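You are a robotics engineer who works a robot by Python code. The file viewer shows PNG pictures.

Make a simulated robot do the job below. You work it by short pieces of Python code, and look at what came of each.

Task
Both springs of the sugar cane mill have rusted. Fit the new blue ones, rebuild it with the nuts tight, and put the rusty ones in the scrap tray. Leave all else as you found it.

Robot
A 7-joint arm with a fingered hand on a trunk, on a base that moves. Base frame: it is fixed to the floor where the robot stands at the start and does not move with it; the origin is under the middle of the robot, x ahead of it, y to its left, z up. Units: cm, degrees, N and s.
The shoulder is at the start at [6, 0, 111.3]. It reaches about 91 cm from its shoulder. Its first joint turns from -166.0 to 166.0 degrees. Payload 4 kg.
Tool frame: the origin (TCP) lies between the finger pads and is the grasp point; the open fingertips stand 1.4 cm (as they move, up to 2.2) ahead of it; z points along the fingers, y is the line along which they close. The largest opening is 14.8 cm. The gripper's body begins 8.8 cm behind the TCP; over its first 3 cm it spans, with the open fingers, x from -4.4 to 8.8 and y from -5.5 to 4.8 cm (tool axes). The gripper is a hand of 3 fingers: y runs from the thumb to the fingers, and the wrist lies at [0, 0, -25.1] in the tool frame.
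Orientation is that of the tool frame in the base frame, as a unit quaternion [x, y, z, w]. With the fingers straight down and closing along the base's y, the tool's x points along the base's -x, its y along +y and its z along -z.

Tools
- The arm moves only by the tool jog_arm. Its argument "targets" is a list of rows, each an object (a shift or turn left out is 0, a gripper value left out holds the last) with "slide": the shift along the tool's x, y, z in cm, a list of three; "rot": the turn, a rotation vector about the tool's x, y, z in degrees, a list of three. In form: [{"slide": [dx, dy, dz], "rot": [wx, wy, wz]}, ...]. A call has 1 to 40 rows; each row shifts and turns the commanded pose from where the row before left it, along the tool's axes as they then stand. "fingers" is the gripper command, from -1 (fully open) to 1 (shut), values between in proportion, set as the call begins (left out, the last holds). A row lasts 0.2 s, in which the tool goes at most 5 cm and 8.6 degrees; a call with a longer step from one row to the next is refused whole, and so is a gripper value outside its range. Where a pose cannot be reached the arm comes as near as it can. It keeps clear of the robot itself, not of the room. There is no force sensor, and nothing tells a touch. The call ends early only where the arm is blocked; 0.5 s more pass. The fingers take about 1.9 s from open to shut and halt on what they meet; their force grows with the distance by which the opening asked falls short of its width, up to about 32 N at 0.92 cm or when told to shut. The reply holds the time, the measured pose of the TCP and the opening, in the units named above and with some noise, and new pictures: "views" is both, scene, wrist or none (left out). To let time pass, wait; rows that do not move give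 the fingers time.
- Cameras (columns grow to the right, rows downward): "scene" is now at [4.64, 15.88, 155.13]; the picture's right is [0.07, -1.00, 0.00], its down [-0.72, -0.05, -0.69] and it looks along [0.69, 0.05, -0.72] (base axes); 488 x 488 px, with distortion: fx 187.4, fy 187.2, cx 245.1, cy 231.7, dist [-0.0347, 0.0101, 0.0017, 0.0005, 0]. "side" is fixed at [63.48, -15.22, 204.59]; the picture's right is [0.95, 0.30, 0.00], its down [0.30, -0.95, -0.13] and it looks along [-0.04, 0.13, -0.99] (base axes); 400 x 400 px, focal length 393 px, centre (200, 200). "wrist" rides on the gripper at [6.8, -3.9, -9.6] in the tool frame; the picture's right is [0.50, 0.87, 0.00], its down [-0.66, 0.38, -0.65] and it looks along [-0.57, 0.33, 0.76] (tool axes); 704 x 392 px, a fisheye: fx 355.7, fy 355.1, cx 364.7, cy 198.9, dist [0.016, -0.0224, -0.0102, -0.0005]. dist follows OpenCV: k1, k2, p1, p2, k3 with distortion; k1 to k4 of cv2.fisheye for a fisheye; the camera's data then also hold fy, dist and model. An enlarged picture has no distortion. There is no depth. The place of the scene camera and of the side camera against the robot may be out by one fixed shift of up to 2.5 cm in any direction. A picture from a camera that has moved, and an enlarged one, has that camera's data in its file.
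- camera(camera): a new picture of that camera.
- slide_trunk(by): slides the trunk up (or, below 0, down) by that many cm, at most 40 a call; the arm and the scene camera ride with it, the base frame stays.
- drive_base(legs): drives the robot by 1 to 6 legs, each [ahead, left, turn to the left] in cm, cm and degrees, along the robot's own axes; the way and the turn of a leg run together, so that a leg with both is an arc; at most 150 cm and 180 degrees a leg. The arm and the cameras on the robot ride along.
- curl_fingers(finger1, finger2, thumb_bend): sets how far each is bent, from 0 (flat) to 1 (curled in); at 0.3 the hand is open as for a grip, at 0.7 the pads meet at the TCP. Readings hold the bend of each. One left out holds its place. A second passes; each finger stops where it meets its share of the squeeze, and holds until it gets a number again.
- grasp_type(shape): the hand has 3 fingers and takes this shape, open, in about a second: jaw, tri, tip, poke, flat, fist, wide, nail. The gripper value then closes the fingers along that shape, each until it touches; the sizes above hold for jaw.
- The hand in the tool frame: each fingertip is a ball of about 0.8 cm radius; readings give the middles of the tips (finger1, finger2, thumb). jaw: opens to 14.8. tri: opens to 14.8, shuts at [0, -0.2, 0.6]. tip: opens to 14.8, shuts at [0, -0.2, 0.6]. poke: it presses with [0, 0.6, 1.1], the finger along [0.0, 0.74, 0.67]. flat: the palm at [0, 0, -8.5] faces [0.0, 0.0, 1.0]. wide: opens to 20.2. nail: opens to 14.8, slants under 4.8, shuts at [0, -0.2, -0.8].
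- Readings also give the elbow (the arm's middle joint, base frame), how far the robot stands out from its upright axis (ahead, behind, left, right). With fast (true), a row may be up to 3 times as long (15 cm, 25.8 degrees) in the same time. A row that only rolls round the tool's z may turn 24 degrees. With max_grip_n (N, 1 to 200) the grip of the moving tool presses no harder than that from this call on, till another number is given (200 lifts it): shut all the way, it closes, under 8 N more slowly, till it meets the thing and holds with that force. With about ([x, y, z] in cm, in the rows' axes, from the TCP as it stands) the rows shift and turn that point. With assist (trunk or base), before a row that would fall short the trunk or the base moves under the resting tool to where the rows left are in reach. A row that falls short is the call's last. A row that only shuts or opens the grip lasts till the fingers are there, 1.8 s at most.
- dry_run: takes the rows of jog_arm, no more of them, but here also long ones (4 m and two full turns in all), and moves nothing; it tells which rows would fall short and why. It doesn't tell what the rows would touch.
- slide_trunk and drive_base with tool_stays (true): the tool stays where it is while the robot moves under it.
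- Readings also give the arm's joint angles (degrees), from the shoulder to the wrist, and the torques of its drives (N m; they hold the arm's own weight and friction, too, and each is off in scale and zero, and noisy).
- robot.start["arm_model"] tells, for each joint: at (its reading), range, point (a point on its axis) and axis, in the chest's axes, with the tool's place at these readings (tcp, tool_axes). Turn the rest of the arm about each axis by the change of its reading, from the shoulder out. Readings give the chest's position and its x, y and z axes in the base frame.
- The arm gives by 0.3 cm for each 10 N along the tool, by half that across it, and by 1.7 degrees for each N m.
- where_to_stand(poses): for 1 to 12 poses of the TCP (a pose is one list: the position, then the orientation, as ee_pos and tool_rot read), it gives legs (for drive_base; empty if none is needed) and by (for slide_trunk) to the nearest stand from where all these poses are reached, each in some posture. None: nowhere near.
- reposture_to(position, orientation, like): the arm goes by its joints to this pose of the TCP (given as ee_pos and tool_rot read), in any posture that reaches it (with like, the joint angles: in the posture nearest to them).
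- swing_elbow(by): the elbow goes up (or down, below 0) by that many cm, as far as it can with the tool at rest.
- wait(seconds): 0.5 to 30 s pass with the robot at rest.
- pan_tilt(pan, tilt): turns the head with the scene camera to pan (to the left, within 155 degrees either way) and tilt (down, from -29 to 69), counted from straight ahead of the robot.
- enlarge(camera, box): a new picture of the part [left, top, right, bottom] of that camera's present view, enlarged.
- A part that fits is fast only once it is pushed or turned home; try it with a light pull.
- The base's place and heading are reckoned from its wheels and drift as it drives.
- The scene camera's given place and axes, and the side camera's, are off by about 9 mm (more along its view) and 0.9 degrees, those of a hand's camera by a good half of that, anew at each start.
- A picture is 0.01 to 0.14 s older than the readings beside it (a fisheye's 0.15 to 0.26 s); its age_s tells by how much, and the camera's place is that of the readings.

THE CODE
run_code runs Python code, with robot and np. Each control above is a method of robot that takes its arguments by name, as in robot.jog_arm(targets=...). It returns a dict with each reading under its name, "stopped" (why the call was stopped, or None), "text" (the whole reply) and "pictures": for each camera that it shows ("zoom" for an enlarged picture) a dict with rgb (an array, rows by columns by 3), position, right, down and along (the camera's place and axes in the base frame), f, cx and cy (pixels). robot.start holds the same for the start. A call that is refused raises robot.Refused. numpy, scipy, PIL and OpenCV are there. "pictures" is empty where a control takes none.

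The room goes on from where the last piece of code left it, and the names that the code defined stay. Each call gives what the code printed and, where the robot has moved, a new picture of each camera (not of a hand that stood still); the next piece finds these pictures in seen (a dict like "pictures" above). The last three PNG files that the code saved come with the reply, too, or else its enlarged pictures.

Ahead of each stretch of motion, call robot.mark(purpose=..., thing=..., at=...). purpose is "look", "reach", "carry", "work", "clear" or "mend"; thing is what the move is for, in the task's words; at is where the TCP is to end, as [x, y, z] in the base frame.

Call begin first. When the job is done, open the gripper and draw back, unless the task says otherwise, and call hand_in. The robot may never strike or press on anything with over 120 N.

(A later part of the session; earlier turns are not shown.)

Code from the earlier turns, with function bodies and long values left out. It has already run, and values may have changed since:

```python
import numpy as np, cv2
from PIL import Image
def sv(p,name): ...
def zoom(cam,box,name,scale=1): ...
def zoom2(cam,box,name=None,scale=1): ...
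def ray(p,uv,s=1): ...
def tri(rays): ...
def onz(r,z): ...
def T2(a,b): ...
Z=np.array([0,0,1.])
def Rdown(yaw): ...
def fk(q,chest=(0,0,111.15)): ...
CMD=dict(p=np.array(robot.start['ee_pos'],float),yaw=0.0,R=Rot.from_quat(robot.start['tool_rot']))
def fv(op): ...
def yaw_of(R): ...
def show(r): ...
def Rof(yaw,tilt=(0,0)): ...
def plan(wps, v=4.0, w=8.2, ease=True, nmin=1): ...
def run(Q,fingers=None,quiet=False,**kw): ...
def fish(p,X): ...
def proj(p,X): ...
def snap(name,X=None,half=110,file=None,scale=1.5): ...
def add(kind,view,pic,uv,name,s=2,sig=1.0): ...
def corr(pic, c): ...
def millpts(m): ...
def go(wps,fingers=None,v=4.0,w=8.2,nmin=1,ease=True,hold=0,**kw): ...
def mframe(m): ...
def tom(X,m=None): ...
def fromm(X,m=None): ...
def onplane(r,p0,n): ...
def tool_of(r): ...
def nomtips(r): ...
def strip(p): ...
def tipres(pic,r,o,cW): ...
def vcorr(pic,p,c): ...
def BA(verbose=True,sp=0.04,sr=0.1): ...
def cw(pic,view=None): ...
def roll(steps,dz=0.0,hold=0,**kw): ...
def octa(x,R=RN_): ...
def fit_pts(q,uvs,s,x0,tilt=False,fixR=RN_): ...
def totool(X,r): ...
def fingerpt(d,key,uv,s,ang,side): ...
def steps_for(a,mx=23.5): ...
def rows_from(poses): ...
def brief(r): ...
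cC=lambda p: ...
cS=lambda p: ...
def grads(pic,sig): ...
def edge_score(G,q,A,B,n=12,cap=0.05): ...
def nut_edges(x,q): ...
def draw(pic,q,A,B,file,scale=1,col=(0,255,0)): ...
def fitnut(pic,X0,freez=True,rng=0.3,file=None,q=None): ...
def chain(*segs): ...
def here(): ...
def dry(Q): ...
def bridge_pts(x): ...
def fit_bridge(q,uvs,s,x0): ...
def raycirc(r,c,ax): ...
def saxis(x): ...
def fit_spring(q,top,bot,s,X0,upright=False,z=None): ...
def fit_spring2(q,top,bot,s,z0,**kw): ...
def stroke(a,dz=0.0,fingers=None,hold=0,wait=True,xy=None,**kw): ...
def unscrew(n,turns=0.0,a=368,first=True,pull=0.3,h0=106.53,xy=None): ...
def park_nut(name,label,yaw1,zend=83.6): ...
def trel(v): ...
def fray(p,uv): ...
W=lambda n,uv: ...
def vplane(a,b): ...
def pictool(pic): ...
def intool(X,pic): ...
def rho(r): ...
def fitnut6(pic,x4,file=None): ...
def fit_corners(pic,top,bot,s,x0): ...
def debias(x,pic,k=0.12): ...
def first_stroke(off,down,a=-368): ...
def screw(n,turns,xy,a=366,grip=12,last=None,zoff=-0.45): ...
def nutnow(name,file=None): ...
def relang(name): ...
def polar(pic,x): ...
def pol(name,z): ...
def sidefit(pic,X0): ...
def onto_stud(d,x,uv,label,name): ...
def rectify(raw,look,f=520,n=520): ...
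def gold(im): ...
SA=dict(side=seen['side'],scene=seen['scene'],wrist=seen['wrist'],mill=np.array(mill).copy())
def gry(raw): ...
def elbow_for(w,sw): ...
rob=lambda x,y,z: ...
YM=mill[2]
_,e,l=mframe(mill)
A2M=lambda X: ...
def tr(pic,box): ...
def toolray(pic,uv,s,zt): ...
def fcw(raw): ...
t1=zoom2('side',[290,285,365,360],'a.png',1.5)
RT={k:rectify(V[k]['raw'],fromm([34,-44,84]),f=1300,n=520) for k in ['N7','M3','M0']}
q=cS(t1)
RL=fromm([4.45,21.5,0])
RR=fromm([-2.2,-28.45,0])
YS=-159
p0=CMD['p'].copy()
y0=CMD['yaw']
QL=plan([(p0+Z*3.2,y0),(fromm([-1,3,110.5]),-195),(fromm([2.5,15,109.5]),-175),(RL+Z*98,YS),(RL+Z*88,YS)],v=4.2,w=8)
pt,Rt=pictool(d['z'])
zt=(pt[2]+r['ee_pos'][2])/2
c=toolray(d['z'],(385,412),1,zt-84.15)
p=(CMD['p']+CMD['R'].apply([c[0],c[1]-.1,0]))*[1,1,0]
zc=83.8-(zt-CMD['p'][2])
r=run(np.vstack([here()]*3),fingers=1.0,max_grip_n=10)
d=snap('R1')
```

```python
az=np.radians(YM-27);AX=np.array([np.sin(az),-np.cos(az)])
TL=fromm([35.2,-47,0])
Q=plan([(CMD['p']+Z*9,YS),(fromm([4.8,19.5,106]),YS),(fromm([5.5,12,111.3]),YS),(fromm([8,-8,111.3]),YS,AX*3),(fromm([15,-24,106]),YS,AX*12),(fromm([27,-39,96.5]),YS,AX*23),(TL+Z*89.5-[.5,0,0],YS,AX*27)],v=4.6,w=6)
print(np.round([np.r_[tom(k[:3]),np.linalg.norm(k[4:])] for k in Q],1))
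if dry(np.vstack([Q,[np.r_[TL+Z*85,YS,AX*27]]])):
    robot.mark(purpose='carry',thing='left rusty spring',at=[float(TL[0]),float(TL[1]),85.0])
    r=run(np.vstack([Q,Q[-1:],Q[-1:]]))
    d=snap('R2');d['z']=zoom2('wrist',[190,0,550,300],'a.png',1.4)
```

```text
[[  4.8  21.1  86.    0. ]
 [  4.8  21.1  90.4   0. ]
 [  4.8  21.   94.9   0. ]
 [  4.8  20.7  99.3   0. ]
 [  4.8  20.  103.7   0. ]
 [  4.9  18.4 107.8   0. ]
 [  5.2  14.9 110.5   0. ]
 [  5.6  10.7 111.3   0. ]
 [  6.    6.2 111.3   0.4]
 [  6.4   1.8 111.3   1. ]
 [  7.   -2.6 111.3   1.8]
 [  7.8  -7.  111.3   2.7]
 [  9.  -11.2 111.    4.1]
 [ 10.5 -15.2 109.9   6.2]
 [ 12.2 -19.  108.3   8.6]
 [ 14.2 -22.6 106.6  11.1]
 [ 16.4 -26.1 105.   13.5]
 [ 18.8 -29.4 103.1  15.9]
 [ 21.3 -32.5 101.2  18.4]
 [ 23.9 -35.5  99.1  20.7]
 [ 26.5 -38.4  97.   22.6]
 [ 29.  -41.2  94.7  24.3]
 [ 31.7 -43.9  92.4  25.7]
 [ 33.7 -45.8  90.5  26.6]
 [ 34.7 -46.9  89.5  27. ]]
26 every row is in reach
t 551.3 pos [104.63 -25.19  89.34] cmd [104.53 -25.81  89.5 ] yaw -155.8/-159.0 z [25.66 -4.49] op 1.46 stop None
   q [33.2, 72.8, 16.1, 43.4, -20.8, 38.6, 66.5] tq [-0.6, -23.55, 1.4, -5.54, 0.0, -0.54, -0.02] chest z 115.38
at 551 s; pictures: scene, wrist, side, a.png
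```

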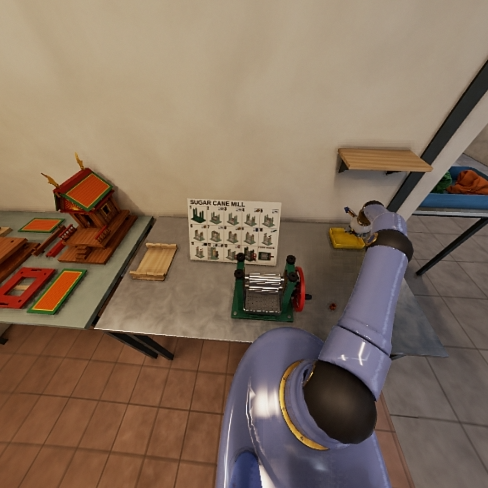

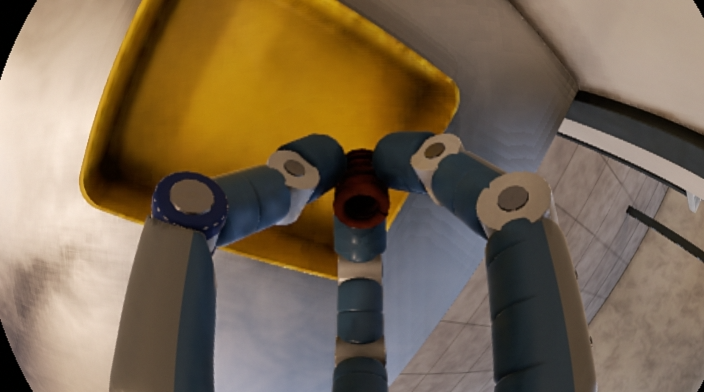

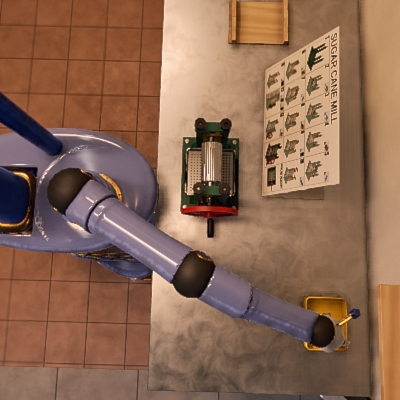

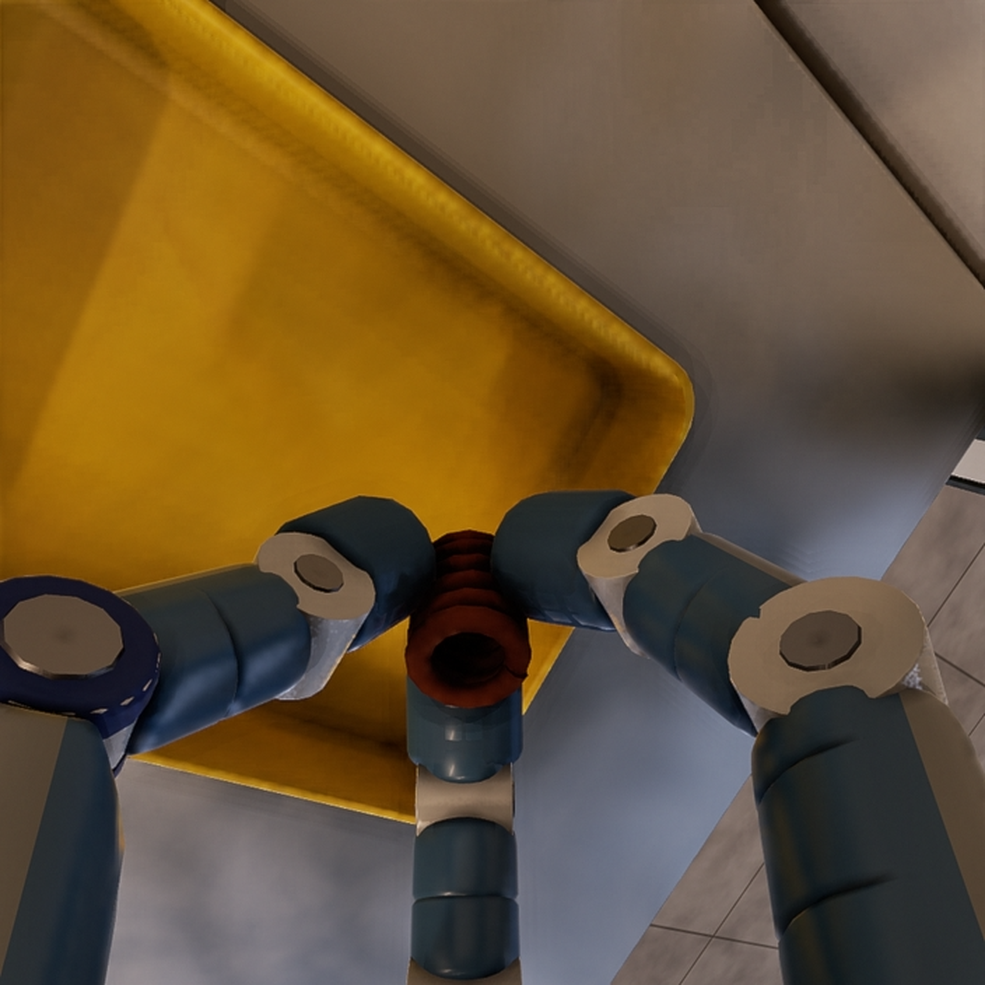

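```python
q=cw(d['z']);pt,Rt=pictool(d['z']);print(tom(pt),tom(r['ee_pos']))
print([np.round(tom(onz(ray(q,u,1.4),85.0)),1) for u in [(210,0),(660,350),(685,440),(525,710),(135,757),(415,822)]],np.round(tom(onz(fray(cw(d['raw']),(83,195)),85)),1),np.round(tom(onz(fray(cw(d['raw']),(115,65)),85)),1))
tgt=fromm([35.5,-46.6,84.9])
for a,nm in ((30,'f1'),(150,'f2'),(270,'th')):
    u=np.array([np.cos(np.radians(a)),np.sin(np.radians(a)),0])
    print(nm,[np.round(tom(tgt+Rt.apply(u*rh+[0,0,zz])),1) for rh,zz in ((2.3,.6),(4.0,-1.6),(5.8,-4.6))])
print('spring bottom',tom(tgt+Rt.apply([0,0,1.8])))
```

```text
[ 34.83 -46.25  89.31] [ 35.   -46.29  89.34]
[array([ 41.1, -40. ,  85. ]), array([ 41.1, -49.9,  85. ]), array([ 39.9, -51.7,  85. ]), array([ 32.5, -51.6,  85. ]), array([ 28.8, -43.6,  85. ]), array([ 28.8, -50.4,  85. ])] [ 29.2 -36.6  85. ] [ 34.9 -36.3  85. ]
f1 [array([ 37.6, -47.6,  85.4]), array([ 38.1, -47.8,  88.1]), array([ 38.3, -47.9,  91.6])]
f2 [array([ 34. , -48.1,  83.9]), array([ 31.8, -48.6,  85.5]), array([ 29.1, -49.1,  87.7])]
th [array([ 35.7, -44.5,  83.8]), array([ 34.7, -42.4,  85.4]), array([ 33.4, -40. ,  87.6])]
spring bottom [ 36.23 -46.96  83.3 ]
at 551 s; pictures: none, as the robot has not moved
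```

```python
tg=fromm([35.3,-47.2,84.7])
Q=plan([(tg+Z*1.5,YS,AX*27),(tg,YS,AX*27)],v=1.6)
if dry(Q):
    r=run(np.vstack([Q,Q[-1:]]))
    robot.mark(purpose='clear',thing='left rusty spring',at=[float(tg[0]),float(tg[1]),89.5])
    r=run(np.vstack([here()]*3),fingers=fv(3.5));print(r['fingertips'])
    d=snap('R3');d['z']=zoom2('wrist',[190,0,550,300],'a.png',1.4)
```

```text
5 every row is in reach
t 552.9 pos [105.37 -25.5   84.7 ] cmd [105.18 -25.98  84.7 ] yaw -155.6/-159.0 z [25.68 -4.46] op 1.4 stop None
   q [32.3, 80.6, 15.9, 35.5, -20.3, 38.3, 64.9] tq [-0.23, -23.78, 1.31, -5.75, 0.07, -0.6, -0.03] chest z 115.37
t 554.5 pos [105.37 -25.5   84.74] cmd [105.18 -25.98  84.7 ] yaw -155.6/-159.0 z [25.68 -4.46] op 3.57 stop None
   q [32.3, 80.6, 15.9, 35.6, -20.3, 38.3, 64.9] tq [-0.01, -23.34, 1.42, -5.35, 0.06, -0.5, -0.04] chest z 115.37
[[2.25, 1.34, 0.65], [-2.14, 1.26, 0.52], [0.04, -2.46, 0.62]]
at 555 s; pictures: scene, wrist, side, a.png
```

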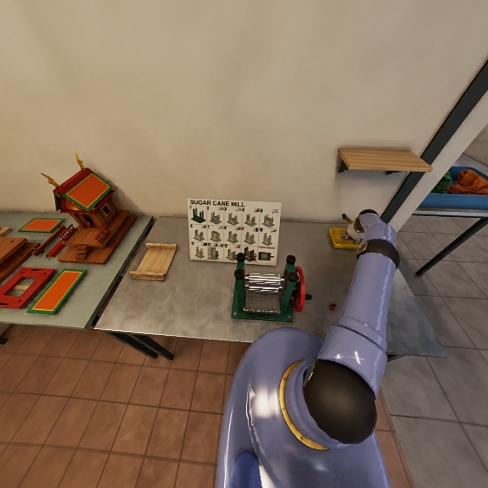

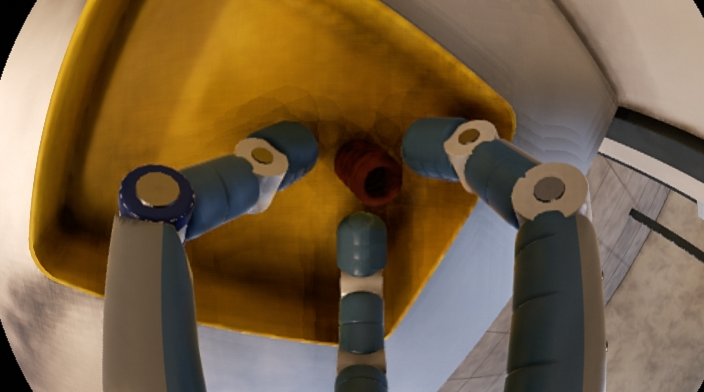

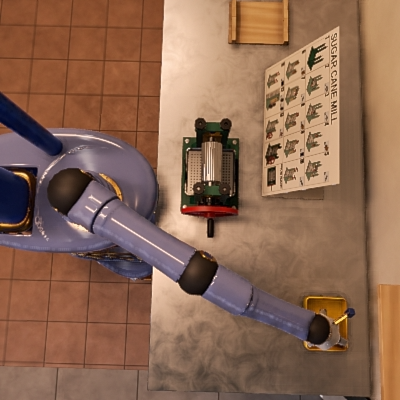

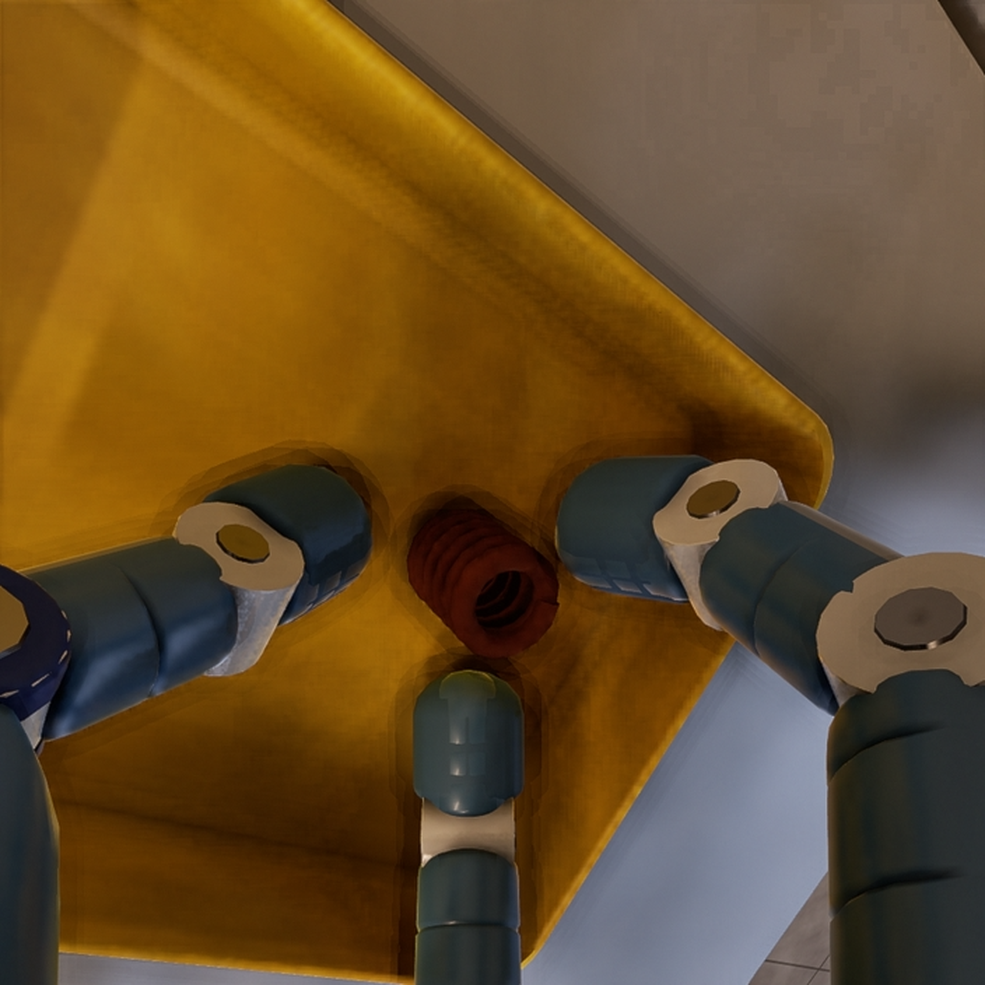

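```python
S1T=onz(ray(cw(d['z']),(505,600),1.4),84.5);print(tom(S1T))
RRc=RR-np.array([0.15,0.15,0])
Q=plan([(CMD['p']+Z*4.6,YS,AX*26),(fromm([24,-42,94]),YS,AX*17),(fromm([7,-33,94.5]),YS,AX*4),(RRc+Z*91,YS,AX*0),(RRc+Z*88,YS,AX*0)],v=4.4,w=6)
print(np.round([np.r_[tom(k[:3]),np.linalg.norm(k[4:])] for k in Q],1))
if dry(np.vstack([Q,[np.r_[RRc+Z*83.7,YS,0,0]]])):
    robot.mark(purpose='reach',thing='right rusty spring',at=[float(RR[0]),float(RR[1]),83.75])
    r=run(np.vstack([Q,Q[-1:],Q[-1:]]))
    d=snap('R4');d['z']=zoom2('wrist',[270,30,460,220],'a.png',1.0)
```

```text
[ 36.14 -47.35  84.5 ]
[[ 35.3 -47.2  87.   26.7]
 [ 34.5 -46.8  90.7  24.8]
 [ 31.1 -45.3  92.5  22.1]
 [ 27.5 -43.6  93.5  19.6]
 [ 23.8 -41.9  94.   16.9]
 [ 20.2 -40.   94.2  13.9]
 [ 16.5 -38.1  94.3  10.8]
 [ 12.9 -36.1  94.4   7.9]
 [  9.3 -34.2  94.5   5.4]
 [  5.7 -32.3  94.4   3.3]
 [  2.  -30.6  93.7   1.7]
 [ -1.5 -29.   92.3   0.3]
 [ -2.4 -28.6  89.6   0. ]
 [ -2.4 -28.6  88.    0. ]]
15 every row is in reach
t 557.8 pos [ 63.8  -18.79  88.2 ] cmd [ 63.72 -18.94  88.  ] yaw -158.7/-159.0 z [0.11 0.02] op 3.61 stop None
   q [41.3, 30.6, 13.1, 131.1, -19.9, 19.9, 74.0] tq [-0.27, -13.29, 0.96, -2.13, 0.1, 0.07, -0.06] chest z 115.35
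at 558 s; pictures: scene, wrist, side, a.png
```

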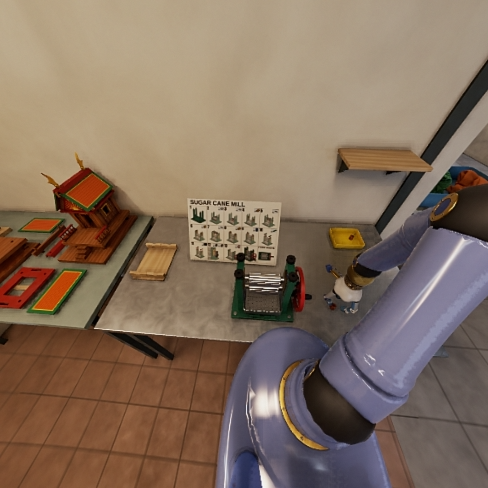

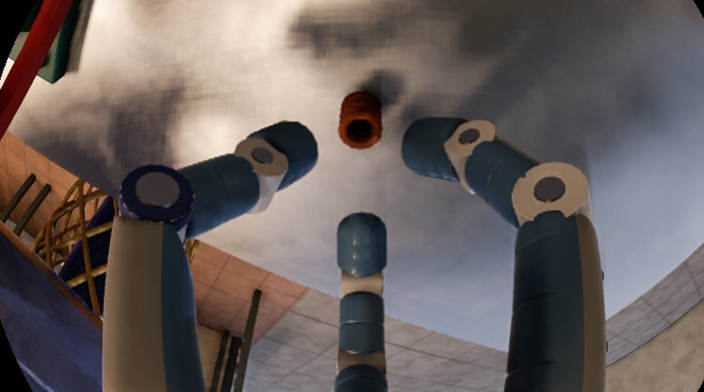

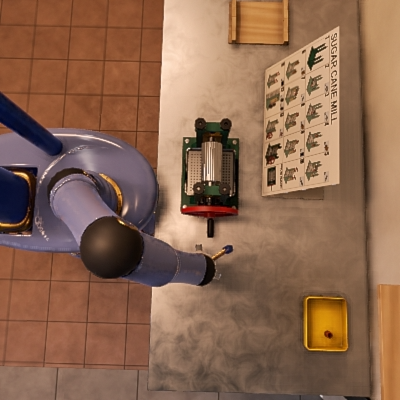

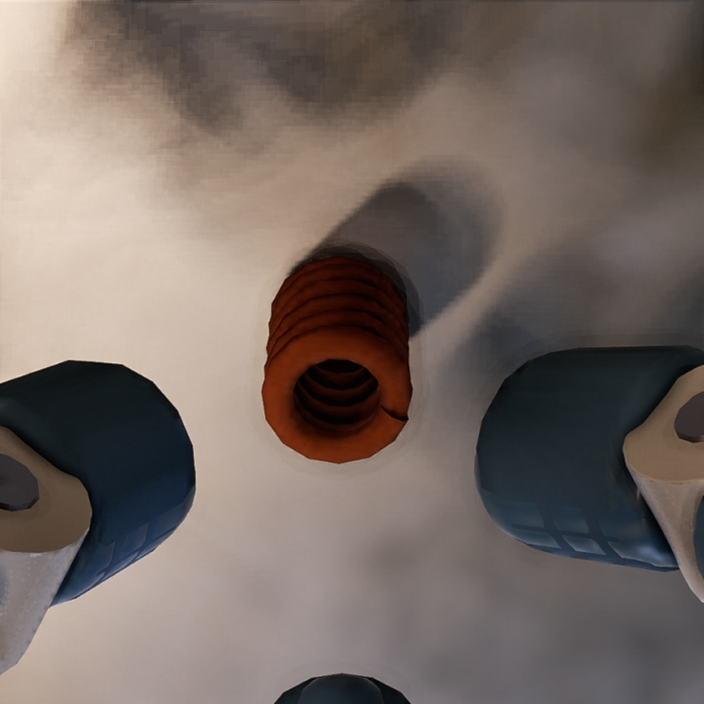

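```python
pt,Rt=pictool(d['z']);zt=(pt[2]+r['ee_pos'][2])/2
c=toolray(d['z'],(337,395),1,zt-84.15);print(c,zt)
p=(CMD['p']+CMD['R'].apply([c[0],c[1]-.05,0]))*[1,1,0];zc=83.85-(zt-CMD['p'][2])
r=run(np.array([np.r_[p+Z*z,YS,0,0] for z in (86.9,85.4,84.3,zc,zc)]))
r=run(np.vstack([here()]*3),fingers=1.0,max_grip_n=10);print(r['fingertips'])
d=snap('R5');d['z']=zoom2('wrist',[245,50,475,280],'a.png',1.0)
```

```text
[ 0.23 -0.12  4.04] 88.19404628922554
t 559.1 pos [ 64.1  -18.43  83.69] cmd [ 63.88 -18.71  83.66] yaw -158.6/-159.0 z [0.11 0.02] op 3.61 stop None
   q [36.0, 38.3, 7.8, 129.6, -21.9, 13.1, 76.6] tq [-0.6, -14.5, 0.51, -1.43, 0.05, -0.1, -0.02] chest z 115.35
t 560.9 pos [ 64.1  -18.43  83.69] cmd [ 63.88 -18.71  83.66] yaw -158.6/-159.0 z [0.11 0.02] op 1.54 stop None
   q [36.0, 38.3, 7.8, 129.6, -21.9, 13.1, 76.6] tq [-0.04, -14.26, 0.72, -1.67, 0.09, -0.03, -0.06] chest z 115.35
[[1.22, 0.59, 0.55], [-1.33, 0.79, 0.48], [-0.02, -1.44, 0.53]]
at 561 s; pictures: scene, wrist, side, a.png
```

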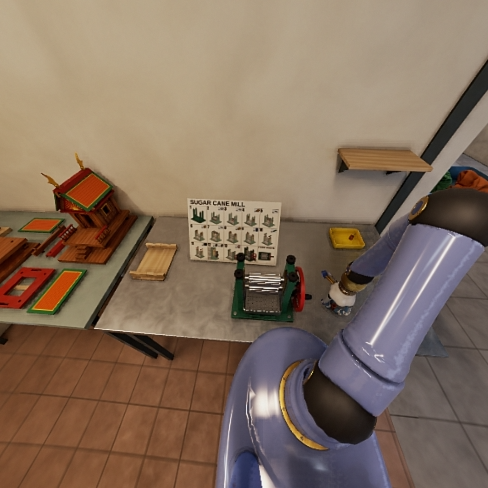

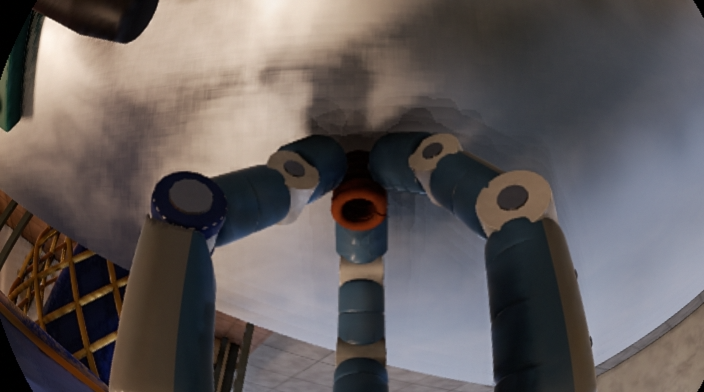

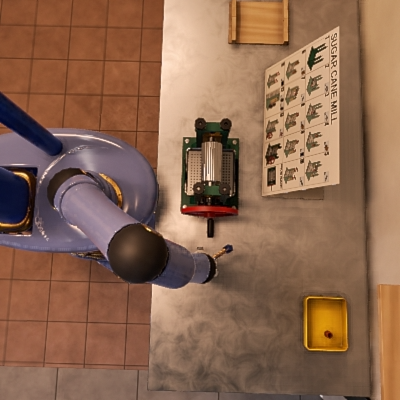

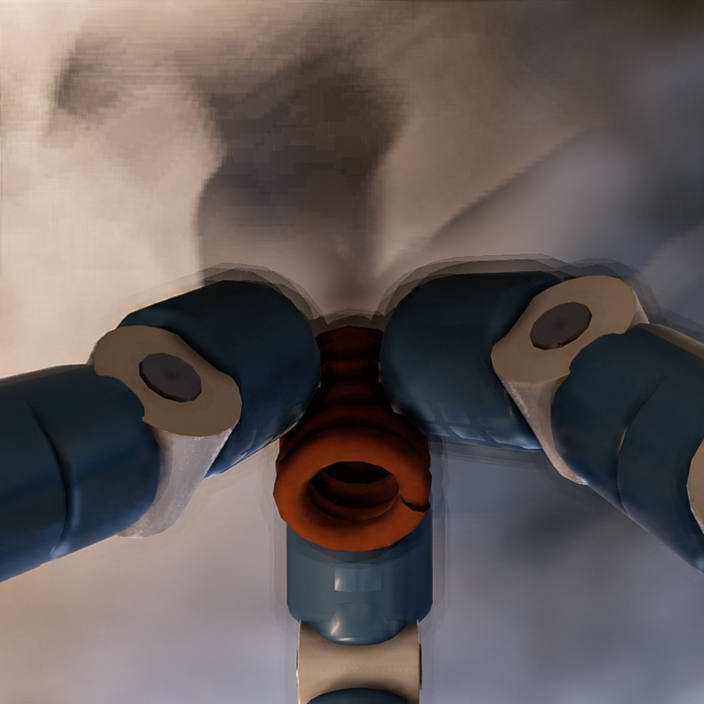

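```python
tg=fromm([35.2,-43.5,84.7])
Q=chain(([(CMD['p']+Z*4.5+0.4*e,YS),(fromm([8,-32.5,94]),YS,AX*4),(fromm([24,-39.5,94]),YS,AX*17),(tg+Z*5.5-.6*e,YS,AX*26),(tg+Z*2.2,YS,AX*26.5)],dict(v=4.4,w=6)),([(tg,YS,AX*26.5)],dict(v=1.4,ease=False)))
print(np.round([np.r_[tom(k[:3]),np.linalg.norm(k[4:])] for k in Q],1))
if dry(Q):
    robot.mark(purpose='carry',thing='right rusty spring',at=[float(v) for v in tg])
    r=run(np.vstack([Q,Q[-1:],Q[-1:]]));print(tom(r['ee_pos']))
    d=snap('R6');d['z']=zoom2('wrist',[190,0,550,300],'a.png',1.4)
```

```text
[[ -2.  -28.3  86.    0. ]
 [ -0.8 -28.8  90.    0.3]
 [  2.5 -30.1  92.4   1.5]
 [  6.2 -31.7  93.8   3.1]
 [ 10.2 -33.4  94.    5.3]
 [ 14.1 -35.2  94.    8.3]
 [ 18.  -37.   94.   11.7]
 [ 22.  -38.7  94.   15.3]
 [ 26.  -40.3  93.9  18.6]
 [ 29.9 -41.8  93.   22. ]
 [ 33.6 -43.1  91.3  25.1]
 [ 35.  -43.6  88.6  26.4]
 [ 35.2 -43.5  86.9  26.5]
 [ 35.2 -43.5  85.8  26.5]
 [ 35.2 -43.5  84.7  26.5]]
15 every row is in reach
t 564.4 pos [104.3  -22.25  84.94] cmd [104.02 -22.46  84.7 ] yaw -155.9/-159.0 z [25.11 -4.38] op 1.57 stop None
   q [30.1, 75.5, 13.6, 45.5, -21.1, 34.1, 70.6] tq [0.14, -23.86, 1.32, -5.24, 0.02, -0.58, -0.01] chest z 115.19
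[ 35.53 -43.38  84.94]
at 564 s; pictures: scene, wrist, side, a.png
```

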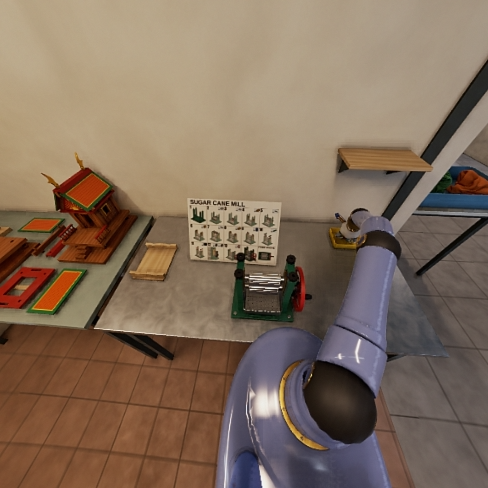

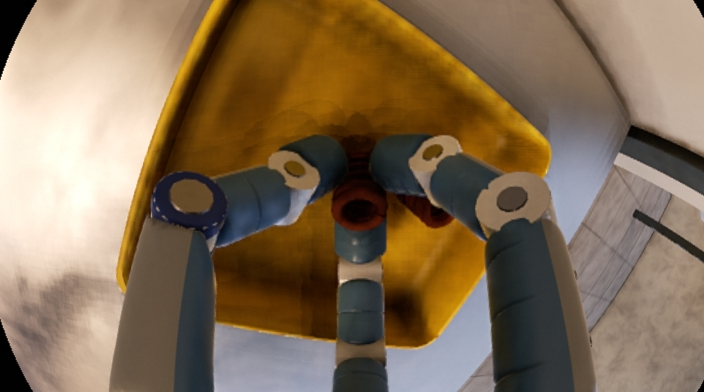

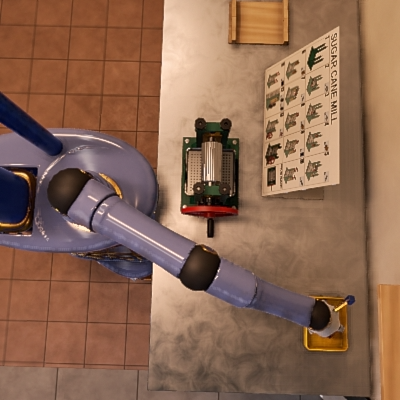

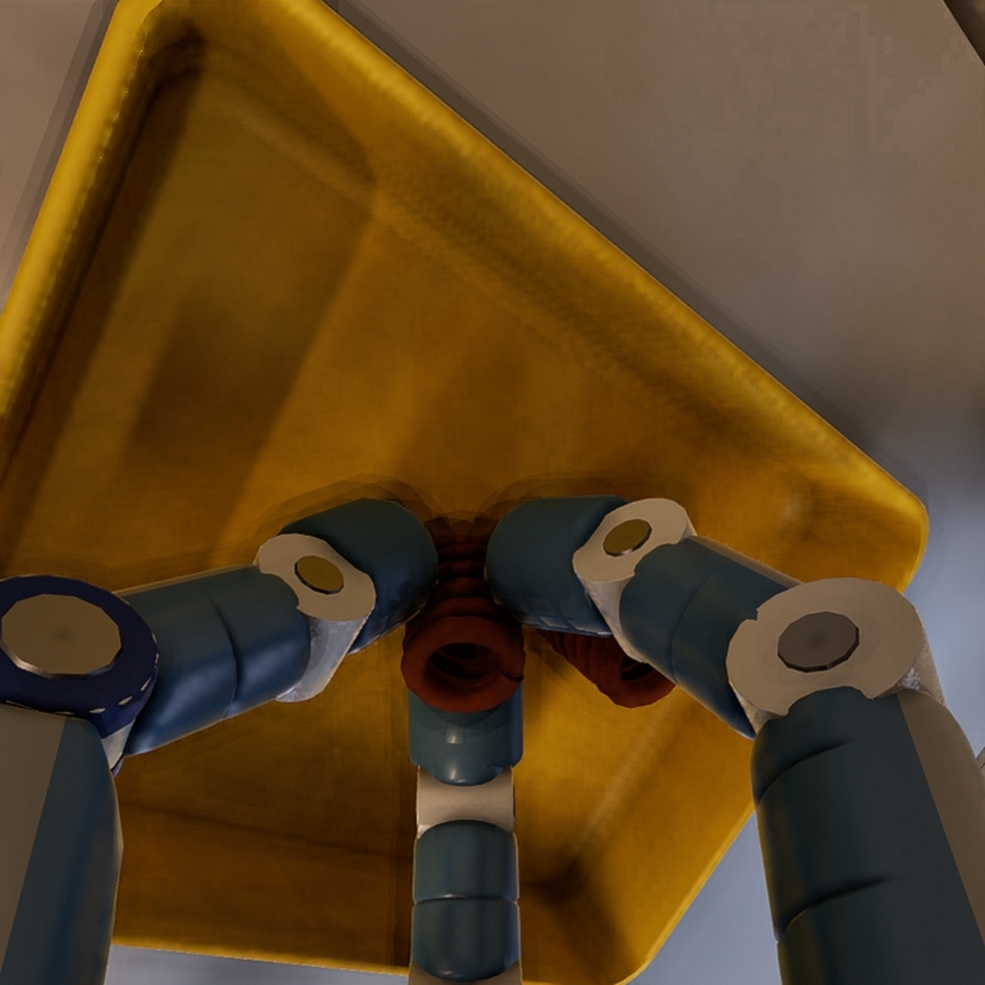

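```python
t_=here()-[0,0,.3,0,0,0]
robot.mark(purpose='clear',thing='right rusty spring',at=[float(v) for v in fromm([8,-38,106])])
up=[t_+[0,0,z,0,0,0] for z in (0,0,0,1.5,4.0,6.5)]
r=run(np.vstack(up),fingers=fv(3.5))
Q=plan([(fromm([27,-42,98]),YS,AX*18),(fromm([8,-38,106]),YS,AX*0)],v=4.4,w=6)
if dry(Q):
    r=run(np.vstack([Q,Q[-1:]]),fingers=-1.0)
f1=zoom2('side',[290,285,365,360],'a.png',1.3)
f2=zoom2('scene',[222,240,322,330],'b.png',2.0)
f3=zoom2('side',[160,105,265,245],'c.png',2.0)
```

```text
t 566.1 pos [104.43 -22.17  91.28] cmd [104.02 -22.46  90.9 ] yaw -155.9/-159.0 z [25.11 -4.38] op 3.66 stop None
   q [31.2, 68.9, 16.4, 47.6, -22.7, 39.2, 71.1] tq [-0.26, -22.4, 1.5, -5.49, 0.09, -0.42, -0.06] chest z 115.14
9 every row is in reach
t 568.3 pos [ 76.8  -25.09 106.07] cmd [ 76.39 -25.01 106.  ] yaw -158.6/-159.0 z [0.3  0.29] op 14.73 stop None
   q [49.7, 27.5, 21.9, 93.7, -11.0, 60.8, 60.5] tq [-0.26, -14.5, 1.19, -5.15, 0.13, 0.06, -0.1] chest z 115.47
at 568 s; pictures: scene, wrist, side, a.png, b.png, c.png
```

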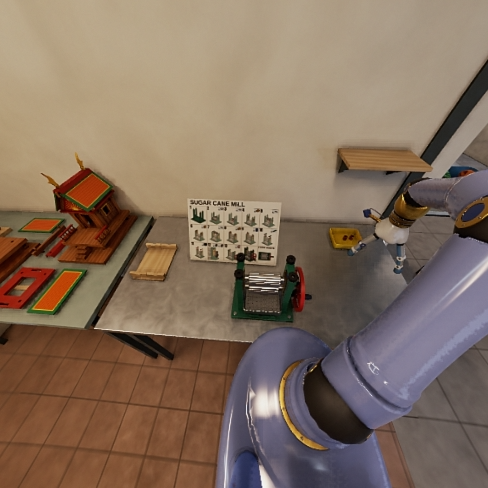

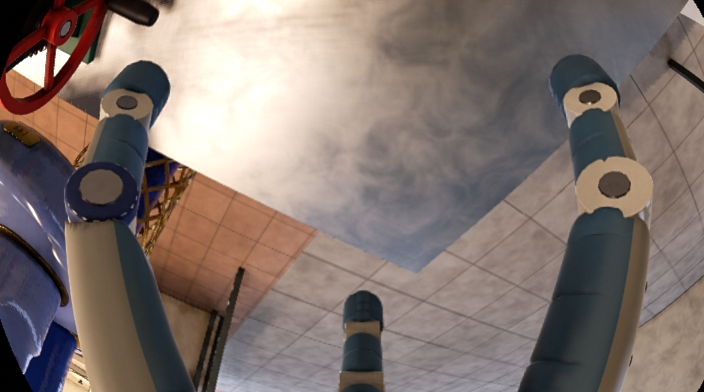

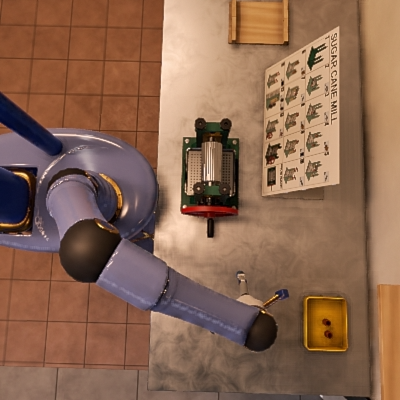

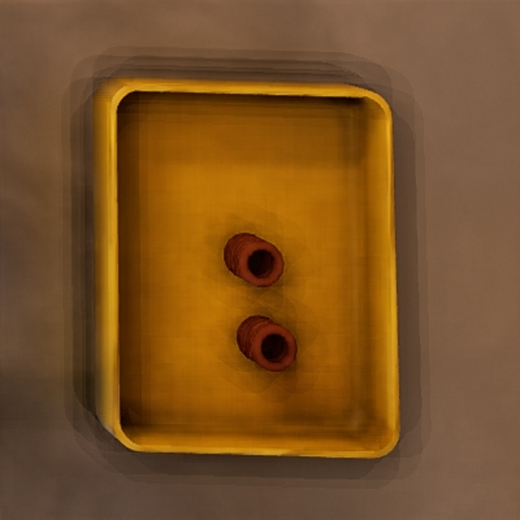

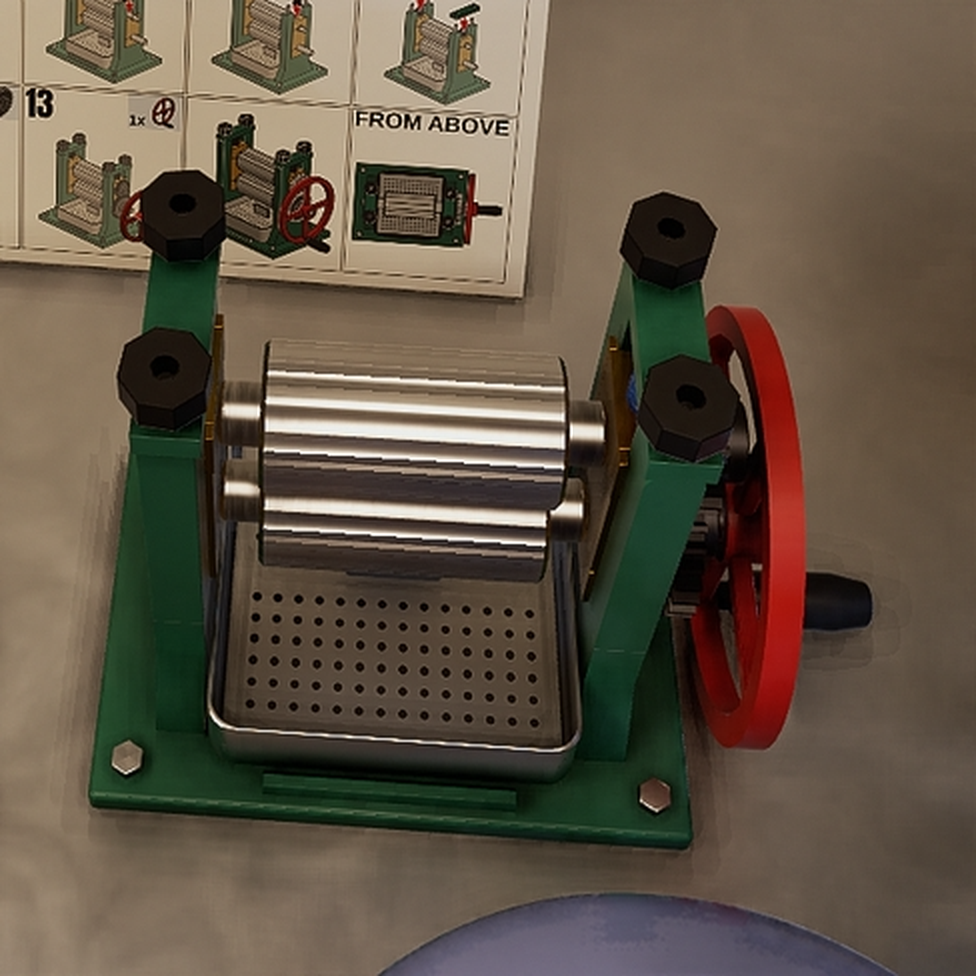

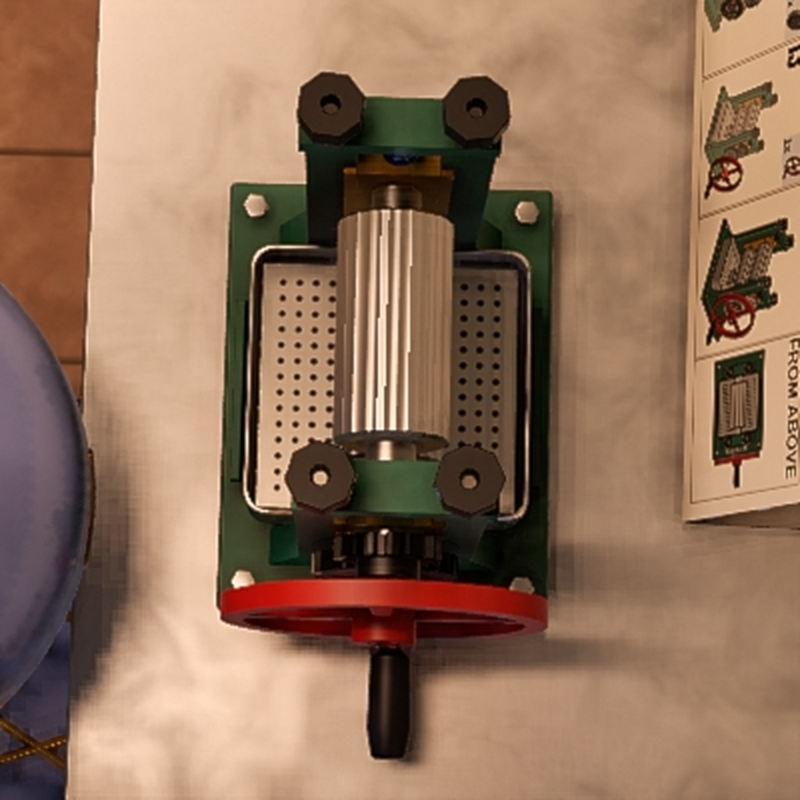

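```python
for nm,mp in dict(LN=(-3.32,8.4),LF=(3.32,8.4),RN=(-3.32,-8.58),RF=(3.32,-8.58)).items():
    X=fromm([mp[0],mp[1],106.53],SA['mill'])
    uv=proj(cS(seen['side']),X[None])[0];bx=[int(uv[0])-30,int(uv[1])-30,int(uv[0])+30,int(uv[1])+30]
    zp=zoom2('side',bx);xx,sc=sidefit(zp,X);print(nm,np.round(xx[:2]-X[:2],2),'ang %.1f'%(xx[3]%45),round(sc,3))
xx,sc=sidefit(SA['sidez'],fromm([3.32,8.4,106.53],SA['mill']));print('LF earlier %.1f'%(xx[3]%45))
s0=robot.start['pictures']['side']['rgb'];s1=robot.camera(camera='side')['pictures']['side']['rgb']
df=np.clip(np.abs(s0.astype(float)-s1.astype(float))*3,0,255)
Image.fromarray(np.hstack([s0,s1,df]).astype(np.uint8)).resize((1800,600),Image.LANCZOS).save('a.png')
```

```text
LN [-0.04  0.17] ang 31.8 -0.686
LF [-0.    0.15] ang 1.5 -0.699
RN [-0.06 -0.04] ang 21.5 -0.622
RF [-0.    0.03] ang 18.6 -0.588
LF earlier 1.8
at 568 s; pictures: a.png
```

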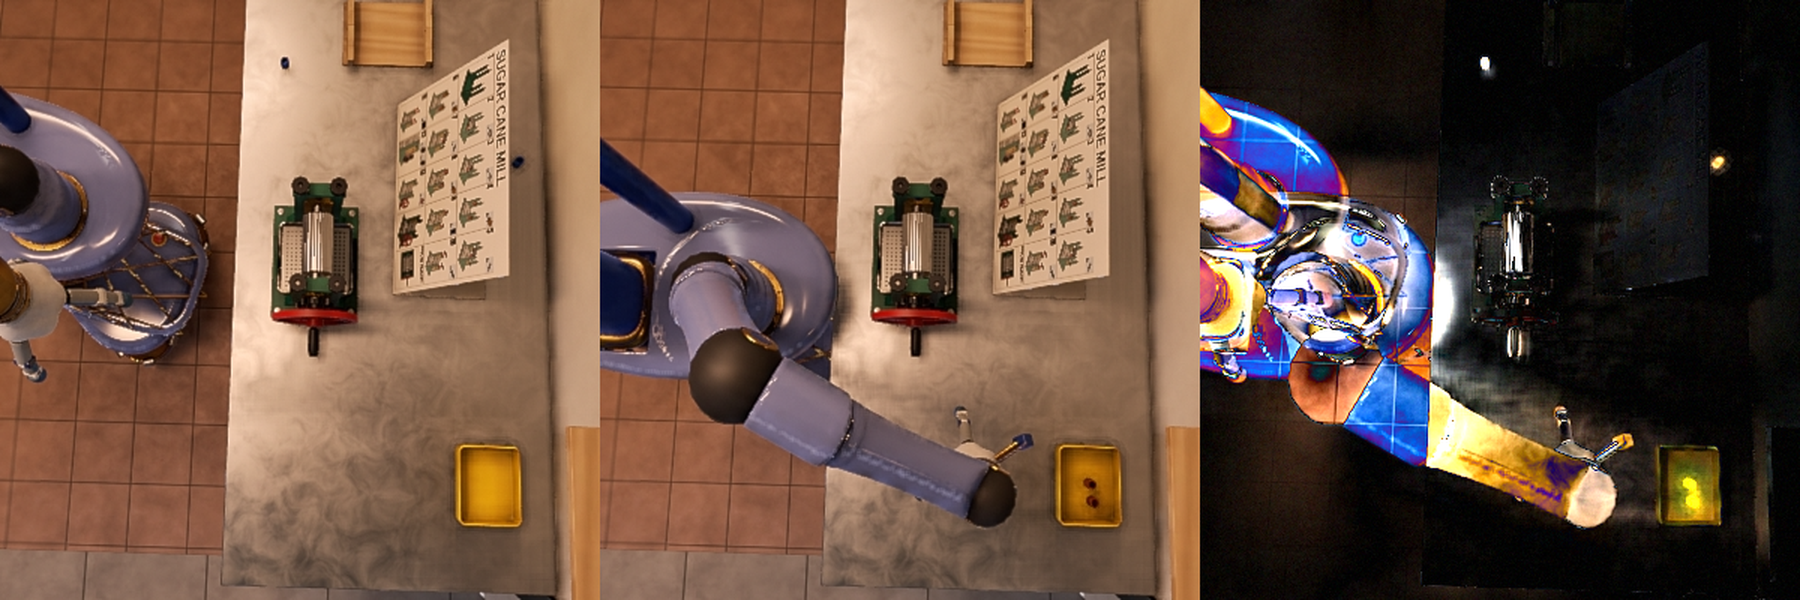

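Request:
hand_in()

```text
Handed in.
```

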